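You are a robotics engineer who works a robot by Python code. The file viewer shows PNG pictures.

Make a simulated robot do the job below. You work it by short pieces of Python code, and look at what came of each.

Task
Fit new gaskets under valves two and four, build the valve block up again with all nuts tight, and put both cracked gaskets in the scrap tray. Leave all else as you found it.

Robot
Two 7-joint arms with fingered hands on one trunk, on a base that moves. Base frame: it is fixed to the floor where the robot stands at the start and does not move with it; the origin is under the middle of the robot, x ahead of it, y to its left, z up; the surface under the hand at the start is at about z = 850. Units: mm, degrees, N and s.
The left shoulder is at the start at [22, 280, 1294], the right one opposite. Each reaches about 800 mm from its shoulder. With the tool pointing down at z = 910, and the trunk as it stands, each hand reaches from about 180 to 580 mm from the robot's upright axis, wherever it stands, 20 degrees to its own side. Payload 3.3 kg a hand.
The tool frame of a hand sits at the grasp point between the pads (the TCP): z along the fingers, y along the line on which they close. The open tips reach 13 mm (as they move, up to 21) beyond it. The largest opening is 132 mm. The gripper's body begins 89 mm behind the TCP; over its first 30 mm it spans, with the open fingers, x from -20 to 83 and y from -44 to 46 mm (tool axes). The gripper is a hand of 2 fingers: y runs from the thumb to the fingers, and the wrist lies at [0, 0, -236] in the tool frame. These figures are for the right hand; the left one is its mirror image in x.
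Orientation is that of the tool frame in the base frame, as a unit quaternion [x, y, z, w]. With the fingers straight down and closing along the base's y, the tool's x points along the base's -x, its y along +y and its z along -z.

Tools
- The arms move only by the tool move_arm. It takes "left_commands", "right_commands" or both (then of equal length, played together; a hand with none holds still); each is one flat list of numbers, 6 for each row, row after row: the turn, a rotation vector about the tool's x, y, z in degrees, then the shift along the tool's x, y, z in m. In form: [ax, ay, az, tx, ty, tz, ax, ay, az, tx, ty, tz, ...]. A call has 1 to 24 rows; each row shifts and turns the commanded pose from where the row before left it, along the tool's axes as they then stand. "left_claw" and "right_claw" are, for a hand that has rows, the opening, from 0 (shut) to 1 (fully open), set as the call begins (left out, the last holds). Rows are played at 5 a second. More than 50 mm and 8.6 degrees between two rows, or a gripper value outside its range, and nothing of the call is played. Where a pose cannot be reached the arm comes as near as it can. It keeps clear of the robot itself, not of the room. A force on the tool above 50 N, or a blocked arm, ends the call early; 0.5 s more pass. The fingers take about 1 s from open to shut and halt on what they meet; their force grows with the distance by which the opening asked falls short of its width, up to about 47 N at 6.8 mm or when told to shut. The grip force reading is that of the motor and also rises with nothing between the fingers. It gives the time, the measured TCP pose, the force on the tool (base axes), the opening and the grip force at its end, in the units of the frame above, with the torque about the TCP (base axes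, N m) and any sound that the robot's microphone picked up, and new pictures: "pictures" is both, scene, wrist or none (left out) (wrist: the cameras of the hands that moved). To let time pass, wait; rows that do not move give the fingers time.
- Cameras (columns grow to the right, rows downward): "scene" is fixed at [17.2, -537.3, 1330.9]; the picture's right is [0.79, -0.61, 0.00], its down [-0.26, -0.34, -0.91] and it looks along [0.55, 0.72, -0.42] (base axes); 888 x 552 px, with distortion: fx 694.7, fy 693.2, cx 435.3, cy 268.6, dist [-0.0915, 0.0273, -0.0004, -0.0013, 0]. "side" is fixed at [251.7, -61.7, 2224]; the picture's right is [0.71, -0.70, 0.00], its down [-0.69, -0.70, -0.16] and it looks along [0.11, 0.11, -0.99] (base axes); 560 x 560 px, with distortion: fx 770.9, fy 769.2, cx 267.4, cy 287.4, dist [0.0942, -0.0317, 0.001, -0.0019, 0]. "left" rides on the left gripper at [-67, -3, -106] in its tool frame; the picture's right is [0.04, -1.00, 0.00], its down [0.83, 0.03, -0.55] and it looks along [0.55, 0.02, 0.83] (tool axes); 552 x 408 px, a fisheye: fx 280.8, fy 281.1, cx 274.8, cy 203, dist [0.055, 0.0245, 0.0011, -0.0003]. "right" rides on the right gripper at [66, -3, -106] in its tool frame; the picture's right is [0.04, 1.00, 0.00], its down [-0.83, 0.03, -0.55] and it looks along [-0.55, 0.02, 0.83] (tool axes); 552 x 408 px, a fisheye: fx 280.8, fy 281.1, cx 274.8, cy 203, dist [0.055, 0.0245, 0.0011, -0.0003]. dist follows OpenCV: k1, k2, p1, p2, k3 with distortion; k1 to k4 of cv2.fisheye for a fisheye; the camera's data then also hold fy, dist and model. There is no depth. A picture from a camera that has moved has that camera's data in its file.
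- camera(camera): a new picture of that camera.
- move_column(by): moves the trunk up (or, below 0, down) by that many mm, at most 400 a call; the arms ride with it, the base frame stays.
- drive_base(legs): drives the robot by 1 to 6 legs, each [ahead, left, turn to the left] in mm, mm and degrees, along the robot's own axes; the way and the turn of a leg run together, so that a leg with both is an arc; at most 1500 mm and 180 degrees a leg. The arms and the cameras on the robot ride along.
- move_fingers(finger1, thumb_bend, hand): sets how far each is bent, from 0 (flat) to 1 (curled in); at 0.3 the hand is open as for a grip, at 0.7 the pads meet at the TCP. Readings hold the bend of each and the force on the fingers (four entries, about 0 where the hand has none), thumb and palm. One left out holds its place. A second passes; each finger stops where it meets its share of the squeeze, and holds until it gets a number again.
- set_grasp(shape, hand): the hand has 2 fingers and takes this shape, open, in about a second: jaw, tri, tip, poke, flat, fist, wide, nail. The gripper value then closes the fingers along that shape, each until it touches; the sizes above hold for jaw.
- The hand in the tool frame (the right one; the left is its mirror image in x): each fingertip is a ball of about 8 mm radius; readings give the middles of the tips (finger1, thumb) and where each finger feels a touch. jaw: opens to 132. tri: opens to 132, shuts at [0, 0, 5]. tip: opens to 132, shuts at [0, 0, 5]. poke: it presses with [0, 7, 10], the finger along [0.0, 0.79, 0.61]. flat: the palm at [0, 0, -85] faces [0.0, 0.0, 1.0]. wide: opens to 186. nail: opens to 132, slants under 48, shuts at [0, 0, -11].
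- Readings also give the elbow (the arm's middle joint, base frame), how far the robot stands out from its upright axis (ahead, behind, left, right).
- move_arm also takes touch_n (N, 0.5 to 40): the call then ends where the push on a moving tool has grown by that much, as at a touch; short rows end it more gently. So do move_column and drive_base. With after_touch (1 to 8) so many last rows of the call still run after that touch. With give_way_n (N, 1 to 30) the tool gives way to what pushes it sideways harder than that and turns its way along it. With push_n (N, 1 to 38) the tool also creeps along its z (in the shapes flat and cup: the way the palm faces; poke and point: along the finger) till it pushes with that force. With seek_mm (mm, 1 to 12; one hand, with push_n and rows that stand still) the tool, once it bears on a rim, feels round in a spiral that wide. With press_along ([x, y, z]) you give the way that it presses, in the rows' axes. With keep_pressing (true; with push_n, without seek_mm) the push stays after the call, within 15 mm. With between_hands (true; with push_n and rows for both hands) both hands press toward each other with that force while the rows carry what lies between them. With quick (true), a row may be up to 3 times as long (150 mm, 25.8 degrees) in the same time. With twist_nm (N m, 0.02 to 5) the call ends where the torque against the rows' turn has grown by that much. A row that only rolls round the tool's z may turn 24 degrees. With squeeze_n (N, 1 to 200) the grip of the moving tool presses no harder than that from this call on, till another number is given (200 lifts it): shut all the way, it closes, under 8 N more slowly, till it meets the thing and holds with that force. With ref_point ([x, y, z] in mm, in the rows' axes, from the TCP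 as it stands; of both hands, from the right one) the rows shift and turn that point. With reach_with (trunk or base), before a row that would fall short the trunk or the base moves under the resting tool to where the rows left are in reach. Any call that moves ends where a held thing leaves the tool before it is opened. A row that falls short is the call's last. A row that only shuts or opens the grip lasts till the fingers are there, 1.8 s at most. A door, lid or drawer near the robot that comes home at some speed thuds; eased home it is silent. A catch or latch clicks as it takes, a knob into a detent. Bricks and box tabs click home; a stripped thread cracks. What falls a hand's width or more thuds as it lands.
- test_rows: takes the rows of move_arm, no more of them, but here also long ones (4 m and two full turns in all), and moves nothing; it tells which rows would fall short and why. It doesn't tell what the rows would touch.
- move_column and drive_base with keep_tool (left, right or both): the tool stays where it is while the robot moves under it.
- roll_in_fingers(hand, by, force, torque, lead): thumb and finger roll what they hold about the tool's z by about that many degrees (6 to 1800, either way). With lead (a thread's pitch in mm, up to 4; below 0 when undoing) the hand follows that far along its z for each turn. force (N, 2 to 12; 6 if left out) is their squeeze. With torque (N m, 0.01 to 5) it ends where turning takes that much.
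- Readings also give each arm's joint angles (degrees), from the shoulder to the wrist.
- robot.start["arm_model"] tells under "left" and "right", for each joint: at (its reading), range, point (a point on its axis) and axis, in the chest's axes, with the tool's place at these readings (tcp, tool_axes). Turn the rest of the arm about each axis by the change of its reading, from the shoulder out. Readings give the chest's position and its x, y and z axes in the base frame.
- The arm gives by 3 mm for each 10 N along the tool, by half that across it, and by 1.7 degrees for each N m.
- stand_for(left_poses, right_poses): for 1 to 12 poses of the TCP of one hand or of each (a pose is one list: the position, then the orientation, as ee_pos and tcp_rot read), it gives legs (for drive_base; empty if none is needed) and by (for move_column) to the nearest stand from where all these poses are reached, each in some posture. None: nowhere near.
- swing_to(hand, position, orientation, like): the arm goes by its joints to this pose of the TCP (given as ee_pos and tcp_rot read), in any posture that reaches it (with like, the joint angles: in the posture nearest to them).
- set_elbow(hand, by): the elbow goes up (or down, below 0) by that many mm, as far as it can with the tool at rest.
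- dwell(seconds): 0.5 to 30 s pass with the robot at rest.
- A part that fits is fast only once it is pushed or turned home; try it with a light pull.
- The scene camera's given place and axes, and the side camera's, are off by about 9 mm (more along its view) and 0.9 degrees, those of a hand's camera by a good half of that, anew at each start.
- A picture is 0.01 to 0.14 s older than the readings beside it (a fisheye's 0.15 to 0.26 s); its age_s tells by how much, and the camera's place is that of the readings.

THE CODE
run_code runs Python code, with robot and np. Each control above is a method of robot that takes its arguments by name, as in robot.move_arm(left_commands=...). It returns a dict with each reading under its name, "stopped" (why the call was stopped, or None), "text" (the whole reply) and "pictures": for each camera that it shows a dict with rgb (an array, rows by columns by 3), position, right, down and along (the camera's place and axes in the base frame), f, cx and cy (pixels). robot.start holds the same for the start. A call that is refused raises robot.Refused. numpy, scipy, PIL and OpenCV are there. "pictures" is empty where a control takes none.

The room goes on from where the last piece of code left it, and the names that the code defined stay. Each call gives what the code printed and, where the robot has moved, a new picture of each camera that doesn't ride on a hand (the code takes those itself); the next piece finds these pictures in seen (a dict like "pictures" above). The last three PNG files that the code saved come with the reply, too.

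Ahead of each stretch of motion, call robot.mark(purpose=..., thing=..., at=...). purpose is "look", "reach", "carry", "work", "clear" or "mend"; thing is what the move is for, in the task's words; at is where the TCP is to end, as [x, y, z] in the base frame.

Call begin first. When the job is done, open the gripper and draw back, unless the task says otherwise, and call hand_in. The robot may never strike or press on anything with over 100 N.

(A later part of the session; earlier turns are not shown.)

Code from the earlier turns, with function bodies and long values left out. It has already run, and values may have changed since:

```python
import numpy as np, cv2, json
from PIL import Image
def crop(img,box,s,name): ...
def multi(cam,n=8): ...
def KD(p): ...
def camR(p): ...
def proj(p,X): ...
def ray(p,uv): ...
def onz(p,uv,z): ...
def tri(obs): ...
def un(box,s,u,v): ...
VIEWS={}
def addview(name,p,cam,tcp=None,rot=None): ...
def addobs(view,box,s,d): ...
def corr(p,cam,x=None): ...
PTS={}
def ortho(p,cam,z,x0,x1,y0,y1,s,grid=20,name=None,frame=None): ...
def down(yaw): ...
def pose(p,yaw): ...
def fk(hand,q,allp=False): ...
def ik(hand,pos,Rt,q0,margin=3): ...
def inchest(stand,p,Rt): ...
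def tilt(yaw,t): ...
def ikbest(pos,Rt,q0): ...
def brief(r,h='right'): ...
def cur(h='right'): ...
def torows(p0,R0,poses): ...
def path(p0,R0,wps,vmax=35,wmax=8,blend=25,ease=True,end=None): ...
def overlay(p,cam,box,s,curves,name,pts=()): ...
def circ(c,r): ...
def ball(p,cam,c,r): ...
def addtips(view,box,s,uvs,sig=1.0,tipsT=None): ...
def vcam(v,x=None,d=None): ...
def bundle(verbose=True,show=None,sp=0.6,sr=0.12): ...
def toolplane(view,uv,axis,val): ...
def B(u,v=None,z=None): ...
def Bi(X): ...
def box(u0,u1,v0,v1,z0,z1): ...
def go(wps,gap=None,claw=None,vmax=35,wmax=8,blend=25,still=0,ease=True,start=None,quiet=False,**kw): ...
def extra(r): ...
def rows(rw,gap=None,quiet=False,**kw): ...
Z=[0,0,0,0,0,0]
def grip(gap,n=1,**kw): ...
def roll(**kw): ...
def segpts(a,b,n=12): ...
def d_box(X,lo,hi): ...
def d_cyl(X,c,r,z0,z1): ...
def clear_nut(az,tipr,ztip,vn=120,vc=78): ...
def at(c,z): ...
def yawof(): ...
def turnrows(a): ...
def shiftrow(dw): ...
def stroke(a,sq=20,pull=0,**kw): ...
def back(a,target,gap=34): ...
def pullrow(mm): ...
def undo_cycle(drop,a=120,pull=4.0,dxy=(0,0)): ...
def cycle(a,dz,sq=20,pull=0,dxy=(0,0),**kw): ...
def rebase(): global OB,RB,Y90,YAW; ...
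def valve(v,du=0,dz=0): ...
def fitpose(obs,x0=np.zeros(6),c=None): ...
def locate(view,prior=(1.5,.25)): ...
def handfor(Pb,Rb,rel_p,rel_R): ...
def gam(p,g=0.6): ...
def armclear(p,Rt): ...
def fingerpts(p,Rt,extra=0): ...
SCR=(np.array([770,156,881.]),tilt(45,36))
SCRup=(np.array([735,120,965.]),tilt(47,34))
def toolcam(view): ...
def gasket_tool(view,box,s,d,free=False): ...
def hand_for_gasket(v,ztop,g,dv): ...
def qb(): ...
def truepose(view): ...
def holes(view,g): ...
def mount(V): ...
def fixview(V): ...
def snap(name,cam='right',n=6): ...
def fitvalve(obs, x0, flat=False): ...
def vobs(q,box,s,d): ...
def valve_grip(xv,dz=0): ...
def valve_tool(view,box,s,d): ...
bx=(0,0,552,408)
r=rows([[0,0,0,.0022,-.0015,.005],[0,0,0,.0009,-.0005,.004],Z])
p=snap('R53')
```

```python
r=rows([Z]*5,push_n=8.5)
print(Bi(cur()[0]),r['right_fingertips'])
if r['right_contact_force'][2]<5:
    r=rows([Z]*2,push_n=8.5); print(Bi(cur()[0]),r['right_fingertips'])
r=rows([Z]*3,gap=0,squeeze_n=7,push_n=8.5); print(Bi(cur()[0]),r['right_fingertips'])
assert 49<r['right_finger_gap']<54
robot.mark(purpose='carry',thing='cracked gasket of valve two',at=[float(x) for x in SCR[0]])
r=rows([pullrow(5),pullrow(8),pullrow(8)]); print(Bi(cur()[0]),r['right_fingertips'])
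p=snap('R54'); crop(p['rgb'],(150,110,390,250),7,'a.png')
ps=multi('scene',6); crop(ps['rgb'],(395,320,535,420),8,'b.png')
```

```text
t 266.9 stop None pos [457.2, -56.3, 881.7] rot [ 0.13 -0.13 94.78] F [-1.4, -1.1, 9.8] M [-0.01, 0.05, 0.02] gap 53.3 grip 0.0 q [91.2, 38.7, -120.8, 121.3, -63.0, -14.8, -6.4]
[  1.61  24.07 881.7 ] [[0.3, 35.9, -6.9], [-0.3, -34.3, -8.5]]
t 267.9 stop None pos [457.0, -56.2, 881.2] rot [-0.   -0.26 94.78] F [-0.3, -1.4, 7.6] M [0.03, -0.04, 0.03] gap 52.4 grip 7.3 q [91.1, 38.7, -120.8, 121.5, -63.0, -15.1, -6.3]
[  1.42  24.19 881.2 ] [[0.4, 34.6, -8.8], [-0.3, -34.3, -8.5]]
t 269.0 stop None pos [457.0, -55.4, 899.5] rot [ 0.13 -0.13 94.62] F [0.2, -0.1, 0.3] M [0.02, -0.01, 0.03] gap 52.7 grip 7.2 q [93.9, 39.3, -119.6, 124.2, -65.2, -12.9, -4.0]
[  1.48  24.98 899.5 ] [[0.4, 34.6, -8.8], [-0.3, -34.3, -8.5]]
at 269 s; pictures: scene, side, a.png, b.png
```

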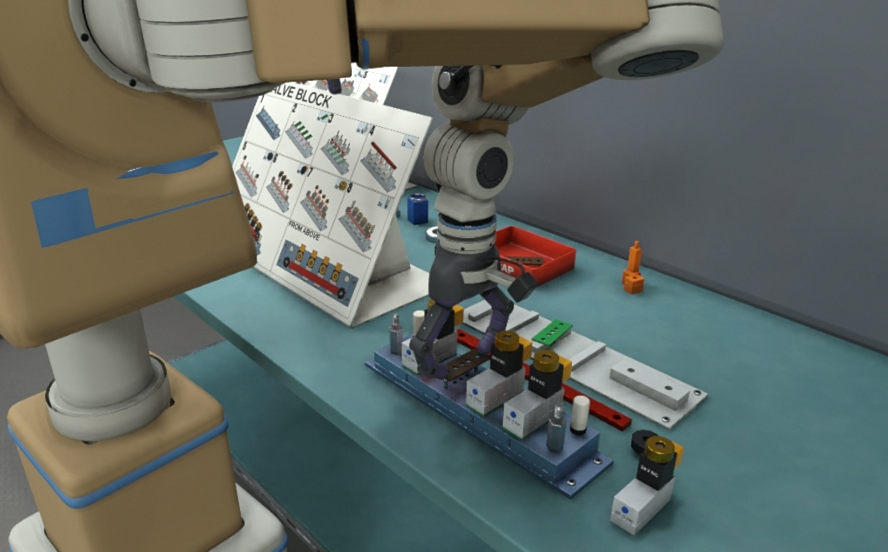

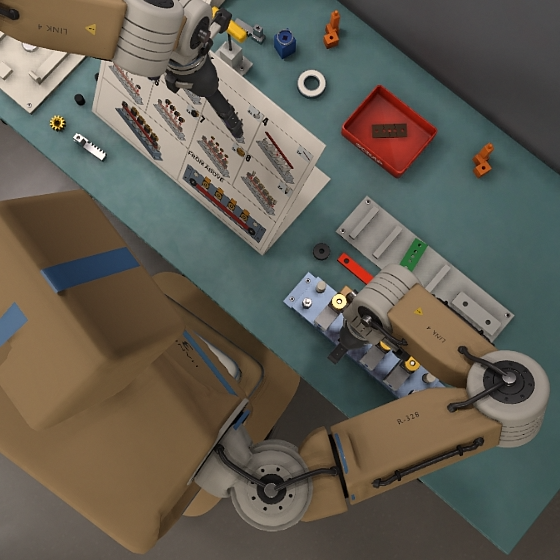

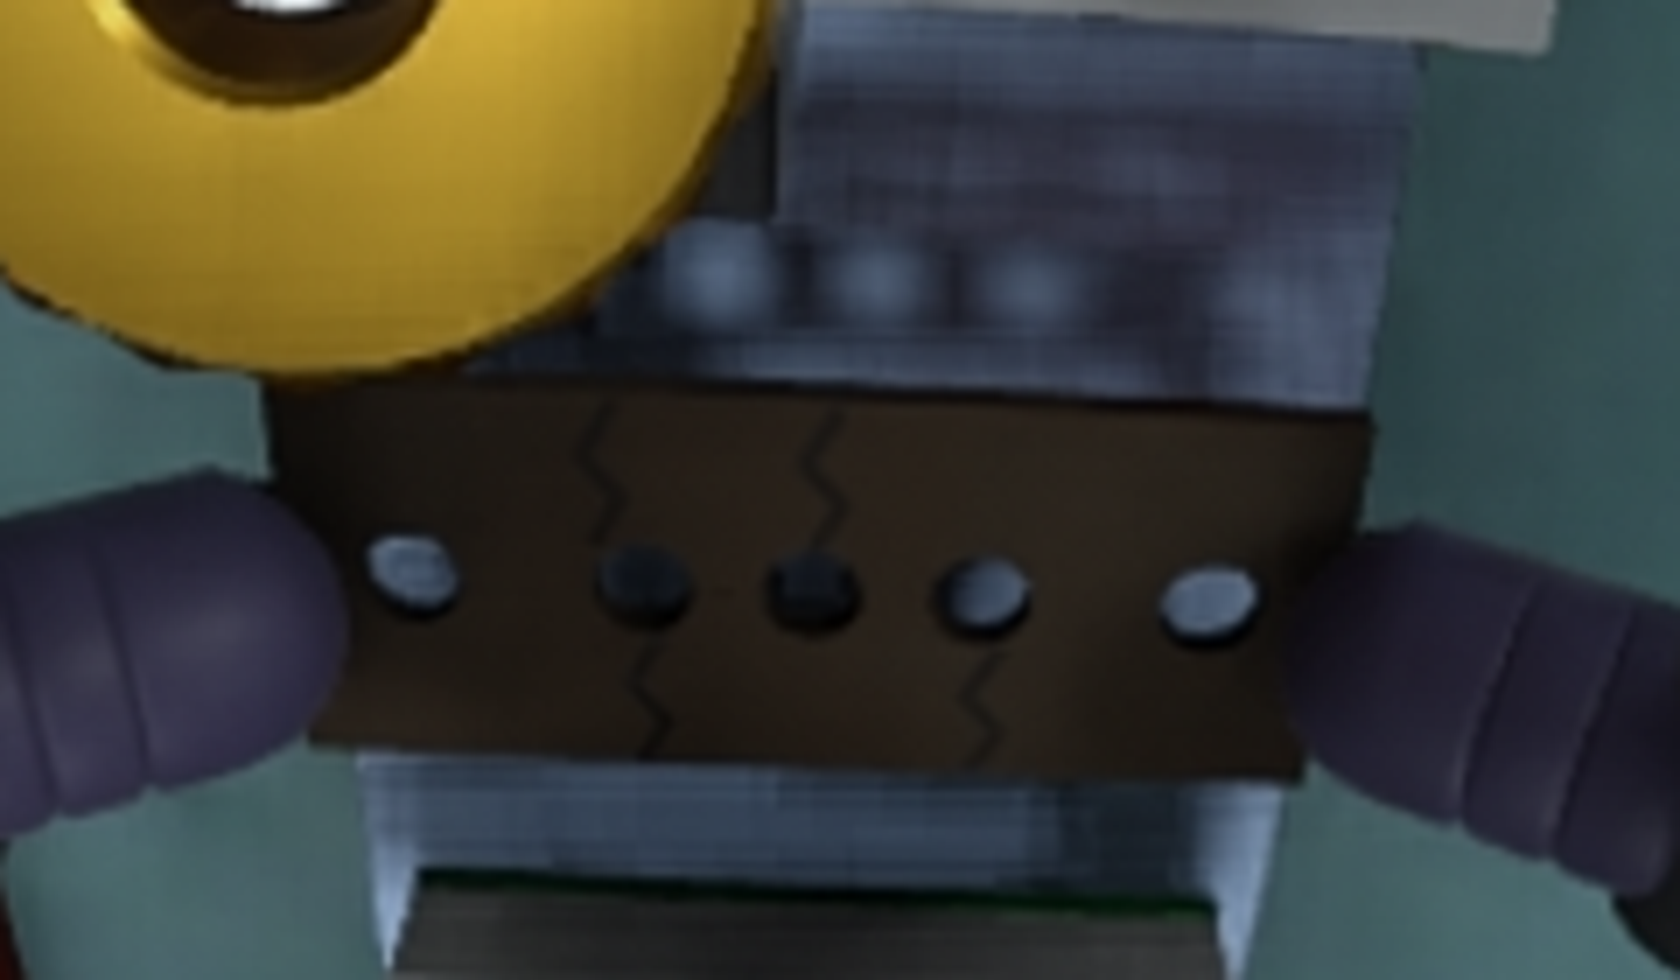

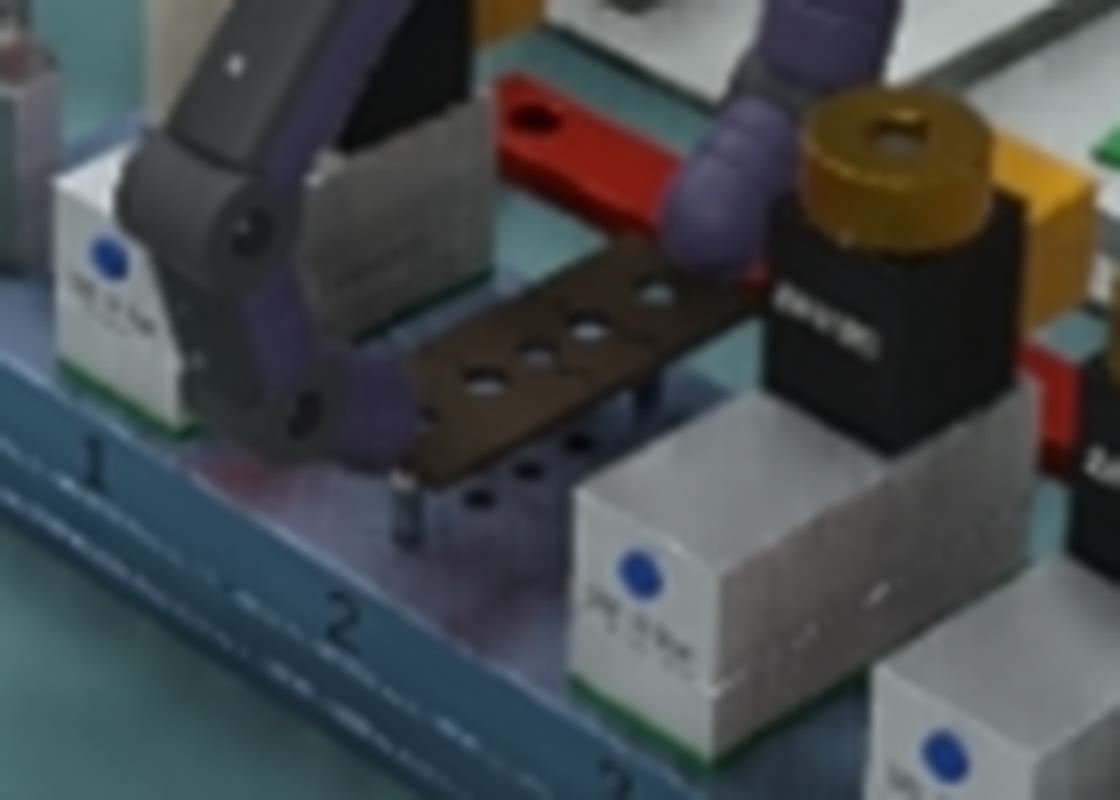

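```python
p0,R0=cur()
robot.mark(purpose='carry',thing='cracked gasket of valve two',at=[float(x) for x in SCR[0]])
r=go([(at(p0,985),R0),(np.array([560,-20,1000.]),tilt(80,10)),SCRup,(SCR[0]+[-4,-4,14],SCR[1])],vmax=35,blend=35)
r=go([(SCR[0]+[0,0,-2],SCR[1])],vmax=5,touch_n=4)
p=snap('R55'); Image.fromarray(p['rgb']).resize((1104,816),Image.LANCZOS).save('a.png')
ps=multi('scene',6); crop(ps['rgb'],(440,190,600,310),7,'b.png')
```

```text
t 273.1 stop None pos [765.0, 151.9, 893.4] rot [ 13.86 -34.18  43.62] F [0.0, 0.3, -1.2] M [-0.02, 0.01, 0.02] gap 52.7 grip 6.9 q [77.2, 8.3, -106.7, 41.8, -31.6, 2.9, 3.2]
t 275.4 stop None pos [771.4, 154.9, 879.3] rot [ 13.86 -34.18  43.62] F [-0.7, 0.4, -0.5] M [-0.02, 0.01, -0.03] gap 52.7 grip 6.7 q [75.0, 3.3, -108.4, 31.3, -30.3, 7.9, 1.6]
at 275 s; pictures: scene, side, a.png, b.png
```

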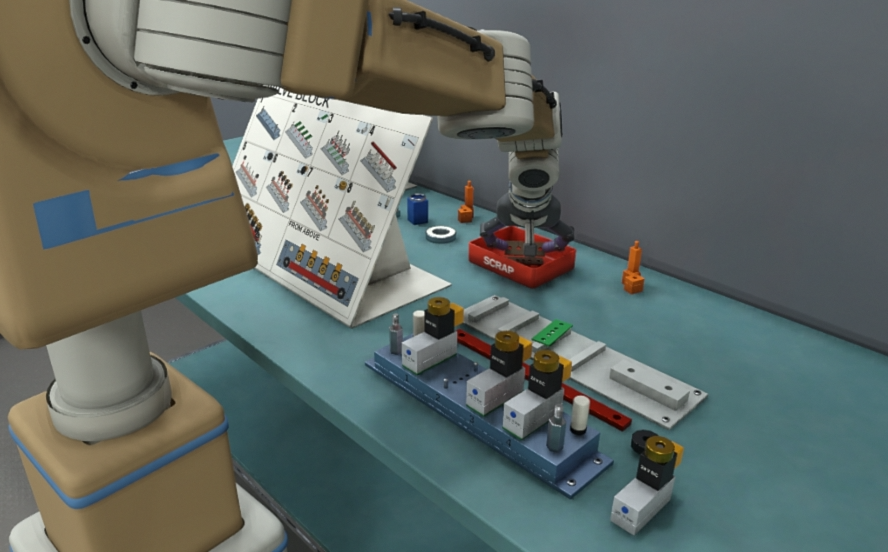

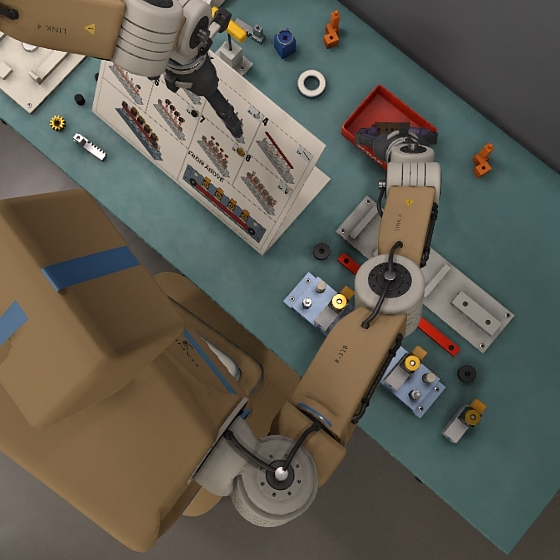

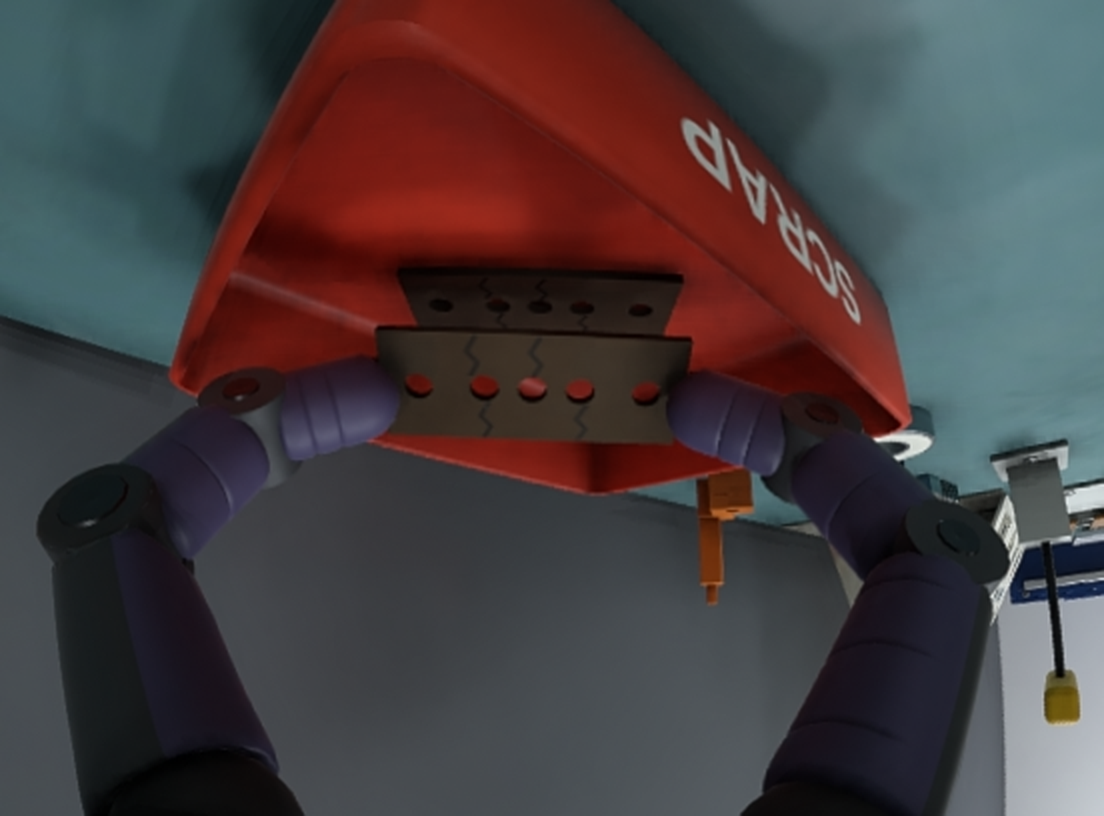

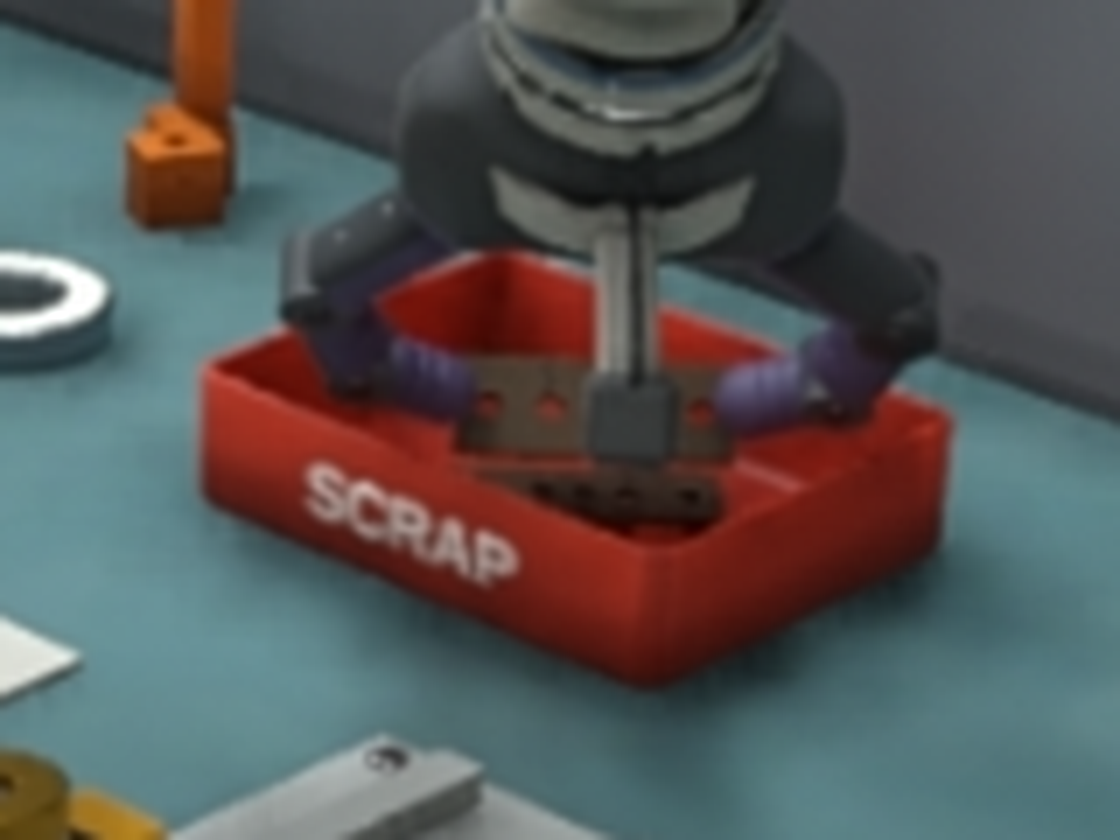

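```python
p0,R0=cur()
robot.mark(purpose='clear',thing='cracked gasket of valve two',at=[float(x) for x in p0+[-22,-22,55]])
r=rows([Z,Z],gap=59)
GA=(PTS['gA0']+PTS['gA4'])/2; d=PTS['gA4']-PTS['gA0']; YA=np.degrees(np.arctan2(d[1],d[0]))+90; print(GA,YA)
robot.mark(purpose='reach',thing='new gasket',at=[float(x) for x in at(GA,866)])
p0,R0=cur()
r=go([(p0+[-22,-22,55],R0),(at(GA,935)+[12,20,0],tilt(YA-8,5)),(at(GA,884),down(YA))],gap=54.5,vmax=35,blend=30,still=2)
print(Bi(cur()[0]),r['right_fingertips'])
p=snap('R56'); crop(p['rgb'],(150,90,390,250),7,'a.png')
ps=multi('scene',6); crop(ps['rgb'],(440,210,640,370),6,'b.png')
```

```text
t 276.5 stop None pos [771.1, 154.7, 879.0] rot [ 13.86 -34.18  43.62] F [-0.3, 1.0, -0.4] M [0.01, 0.0, -0.01] gap 58.0 grip 0.0 q [75.0, 3.5, -108.3, 31.7, -30.2, 7.7, 1.6]
[631.61 -32.92 867.18] 103.03720555601281
t 280.0 stop None pos [630.0, -31.8, 885.6] rot [  0.79  -0.   102.82] F [0.2, 0.2, -0.1] M [-0.03, 0.0, -0.02] gap 53.7 grip 0.0 q [93.9, 20.5, -127.4, 70.1, -56.2, 15.2, -40.4]
[175.81  34.65 885.6 ] [[0.5, 34.9, -7.1], [-0.3, -35.0, -6.7]]
at 280 s; pictures: scene, side, a.png, b.png
```

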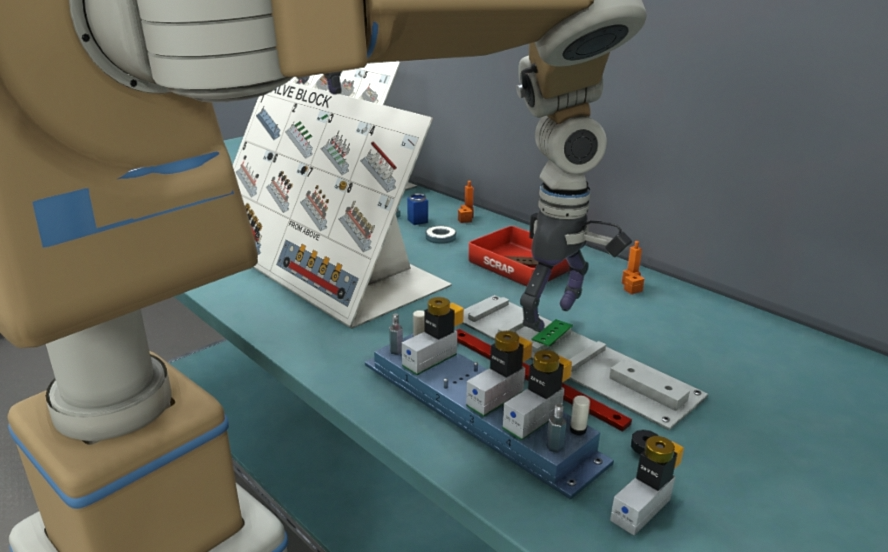

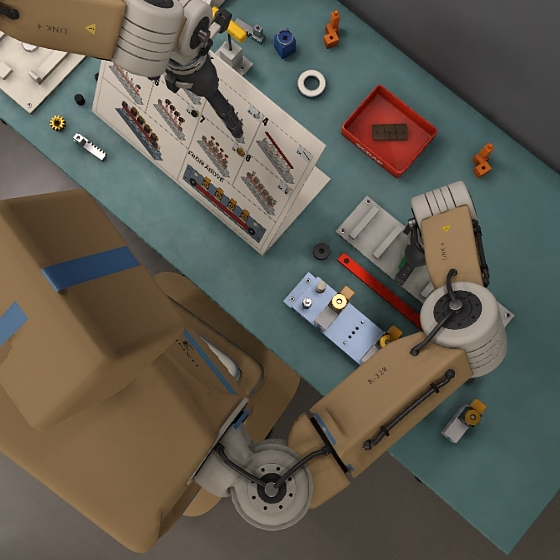

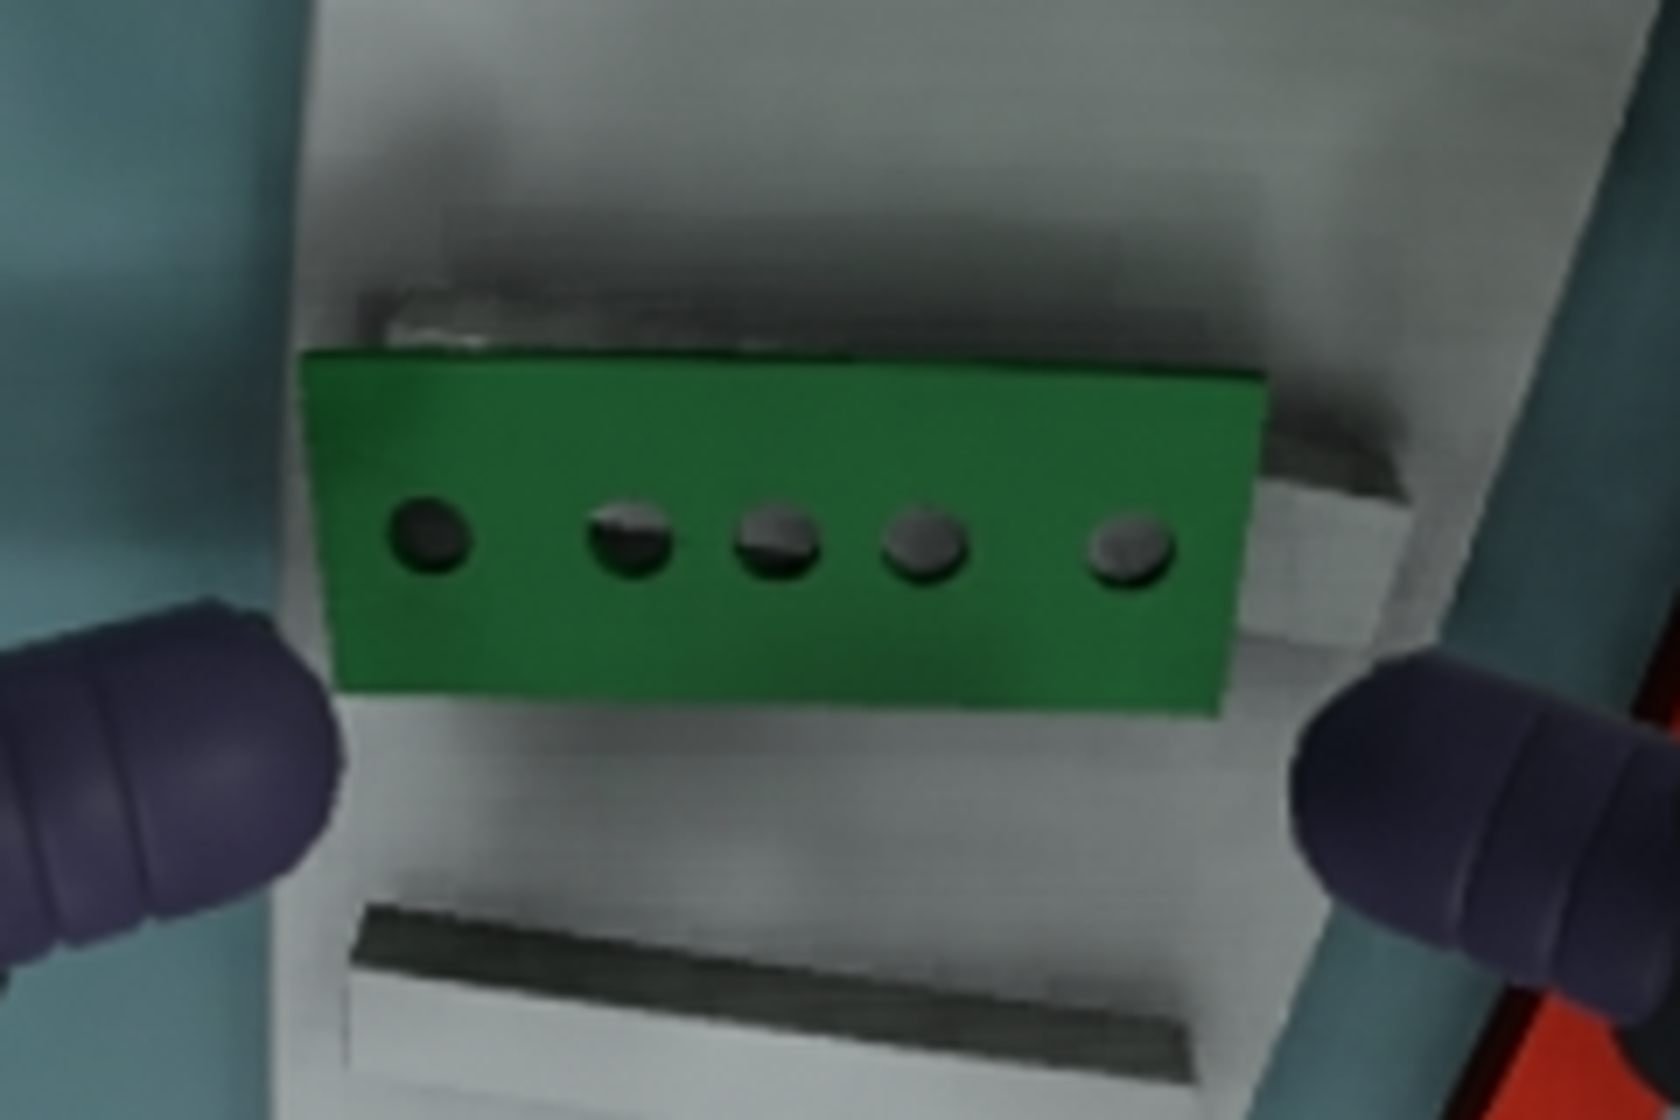

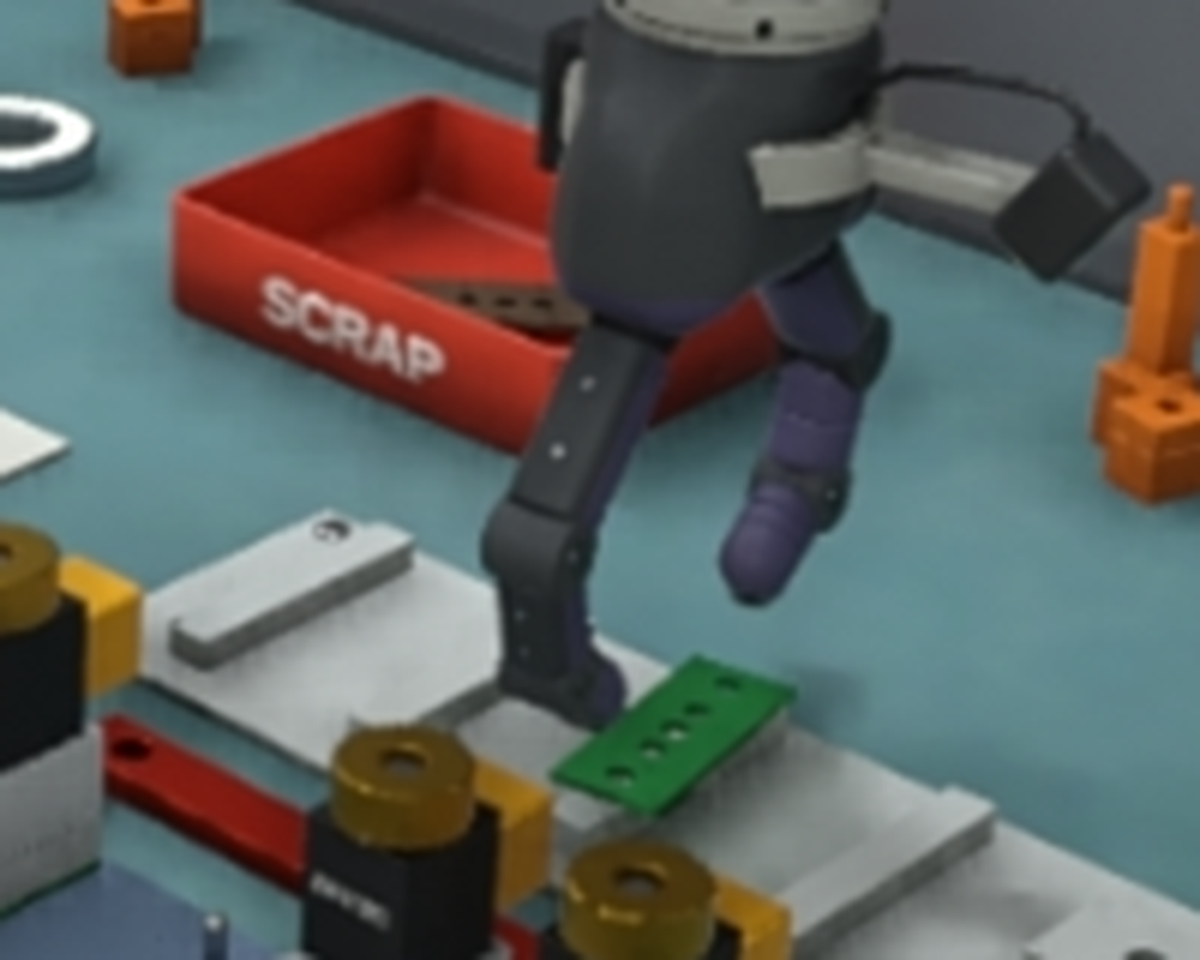

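```python
bx=(150,90,390,250)
g=gasket_tool('R56',bx,7,{'a':(302,364),'b':(1268,384),'c':(1220,716),'d':(336,690),'h0':(429,535),'h1':(631,538),'h2':(777,540),'h3':(925,544),'h4':(1131,550)},free=True)
for nm,uv in {'r1':(1259,474),'r2':(1412,503),'r3':(1374,655),'r4':(1238,635),'e1':(590,522),'e2':(815,555)}.items():
    print(nm,toolplane('R56',un(bx,7,*uv),2,g[2]+2.1))
```

```text
R56 gasket top centre in tool [ 1.4  -3.37 19.26] rot [ 0.26 -0.04 -0.69] rms 0.21
r1 [ 7.11 29.03 21.36]
r2 [ 5.67 40.13 21.36]
r3 [-6.47 39.5  21.36]
r4 [-5.4  29.28 21.36]
e1 [  1.32 -16.42  21.36]
e2 [-0.61 -0.89 21.36]
at 280 s; pictures: none, as the robot has not moved
```

```python
r=rows([[0,0,-.5,.0018,-.002,.008],[0,0,-.2,.0007,-.0008,.006],Z])
print(Bi(cur()[0]),r['right_fingertips'])
p=snap('R57'); crop(p['rgb'],(150,110,390,250),7,'a.png')
```

```text
t 280.8 stop None pos [633.5, -34.1, 870.9] rot [  0.4    0.13 103.4 ] F [-0.8, -0.1, 0.8] M [0.0, -0.06, 0.01] gap 53.7 grip 0.1 q [91.8, 19.5, -128.2, 67.3, -54.7, 15.0, -41.8]
[179.12  32.07 870.9 ] [[0.5, 34.9, -7.1], [-0.3, -35.0, -6.7]]
at 281 s; pictures: scene, side, a.png
```

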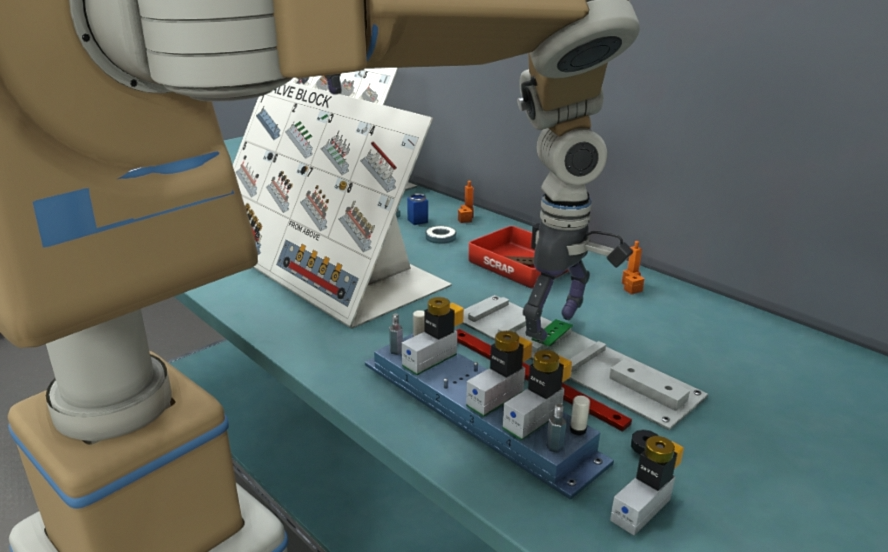

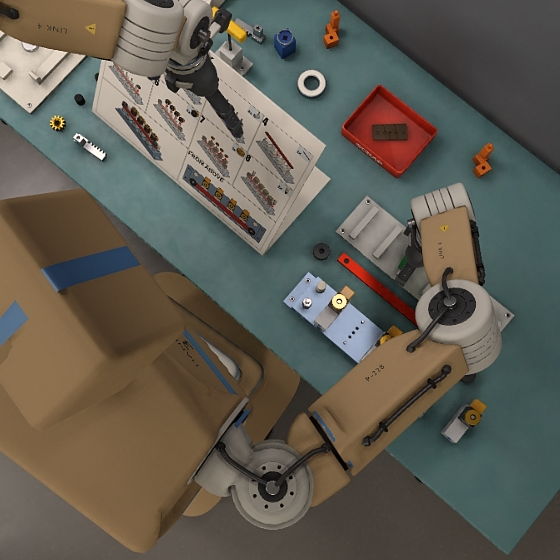

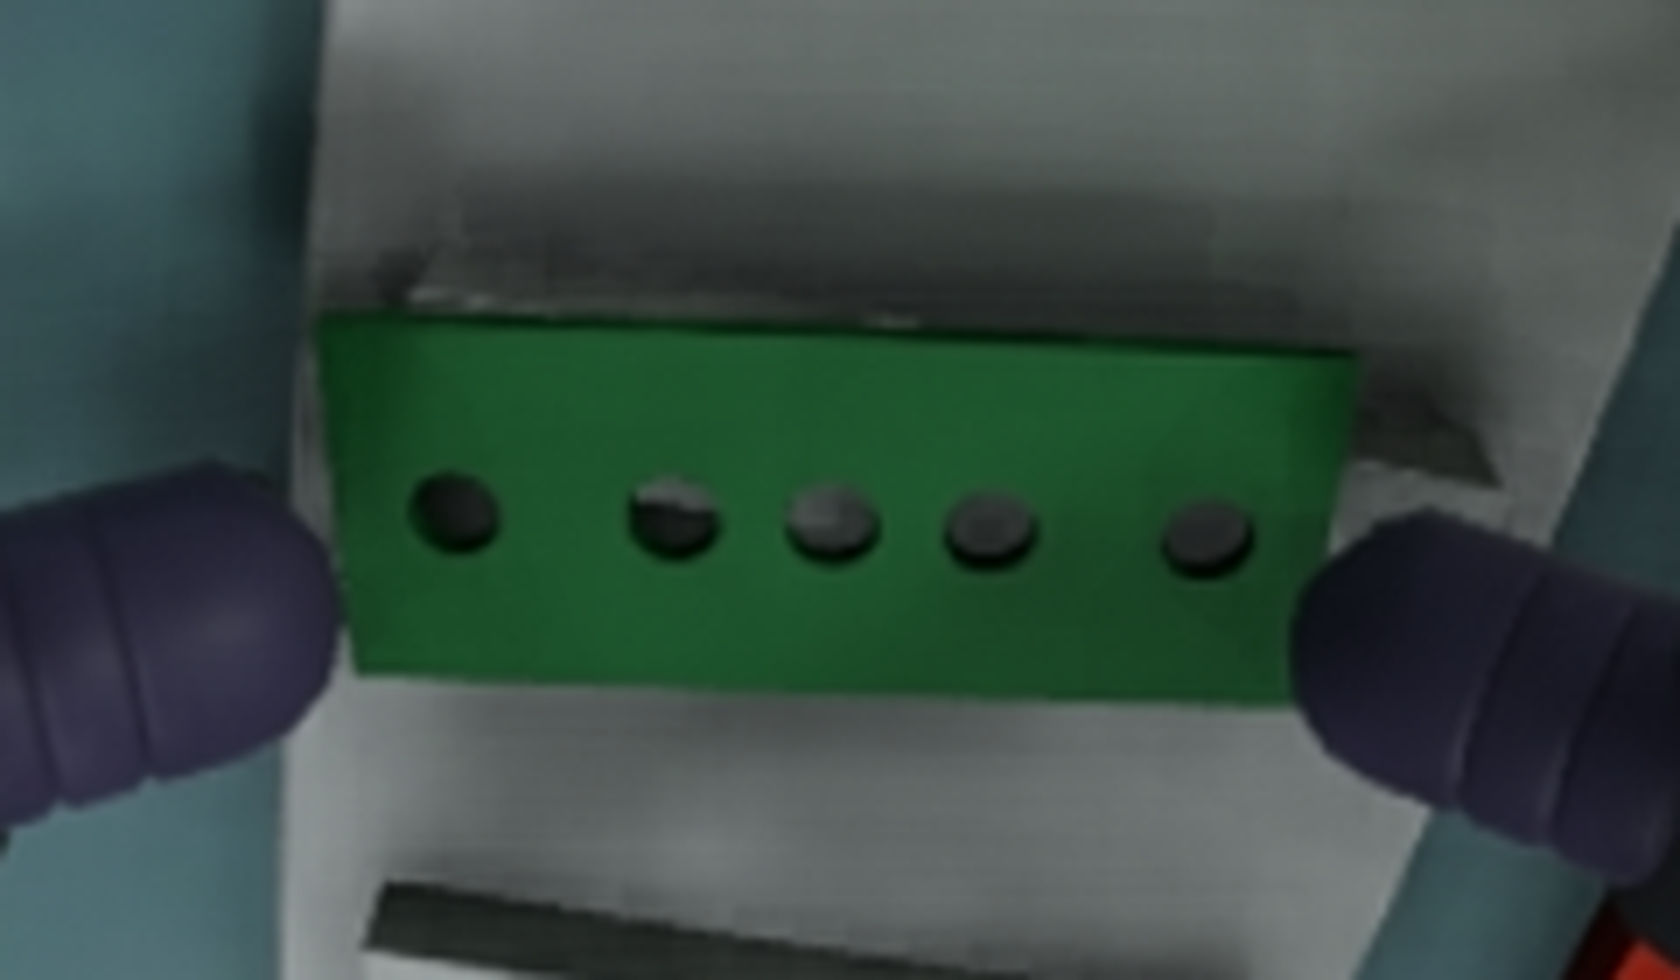

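```python
bx=(150,110,390,250)
g=gasket_tool('R57',bx,7,{'a':(316,322),'b':(1361,364),'d':(356,672),'h0':(455,511),'h1':(674,517),'h2':(833,522),'h3':(991,529),'h4':(1208,538)},free=True)
crop(VIEWS['R36']['p']['rgb'],bx,5,'a.png'); crop(VIEWS['R37']['p']['rgb'],bx,5,'b.png')
```

```text
R57 gasket top centre in tool [-0.91  0.63  7.03] rot [ 0.14 -0.58 -0.03] rms 0.17
at 281 s; pictures: a.png, b.png
```

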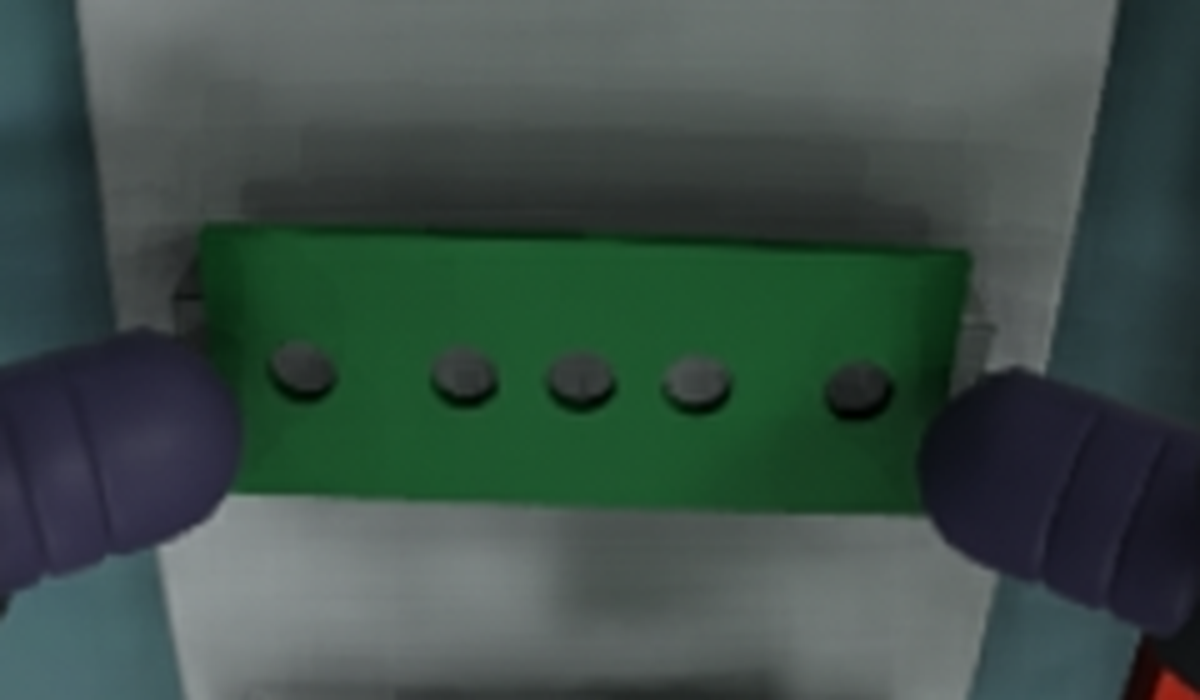

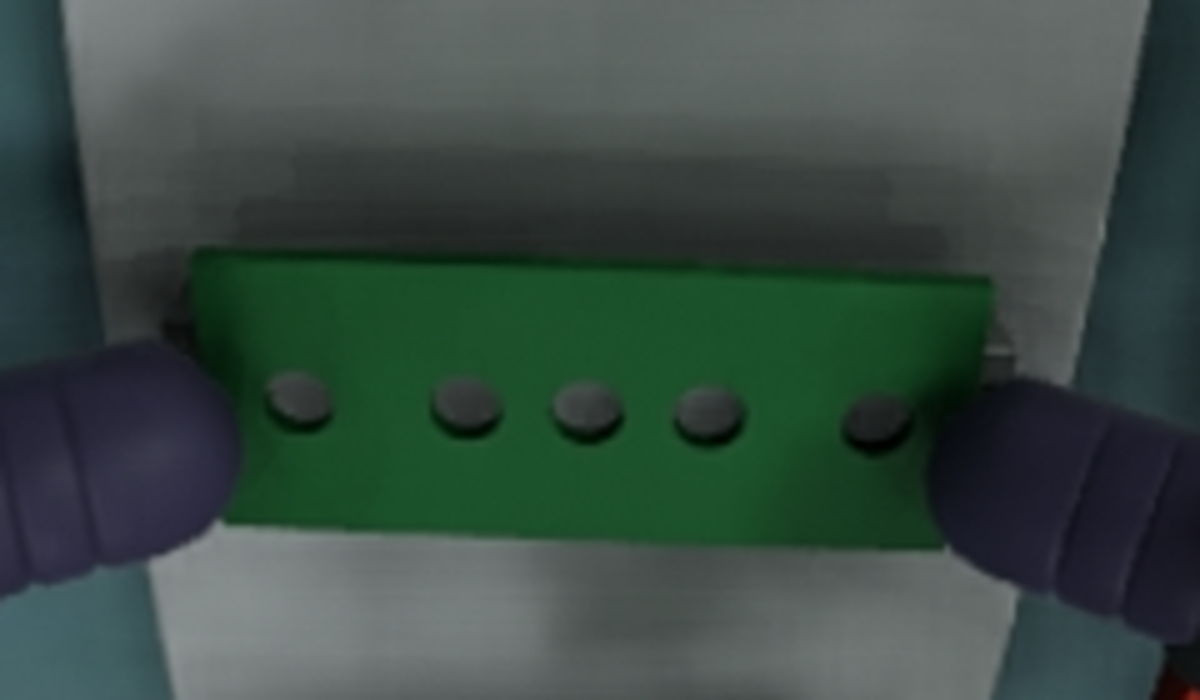

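```python
r=rows([Z]*4,push_n=5)
print(Bi(cur()[0]),r['right_fingertips'],r['right_finger forces'])
p=snap('R58'); crop(p['rgb'],(150,110,390,250),7,'a.png')
ps=multi('scene',8); crop(ps['rgb'],(510,290,600,360),12,'b.png')
```

```text
t 281.9 stop None pos [634.2, -34.0, 865.5] rot [  0.4    0.13 103.4 ] F [0.1, -0.7, 4.6] M [0.01, 0.06, 0.04] gap 53.4 grip 0.1 q [91.0, 19.1, -128.4, 66.2, -54.3, 15.0, -42.2]
[179.82  32.12 865.5 ] [[-0.1, 35.8, -6.9], [-0.4, -35.8, -8.0]] [2.9, 0.0, 0.0, 0.0, 1.6, 0.0]
at 282 s; pictures: scene, side, a.png, b.png
```

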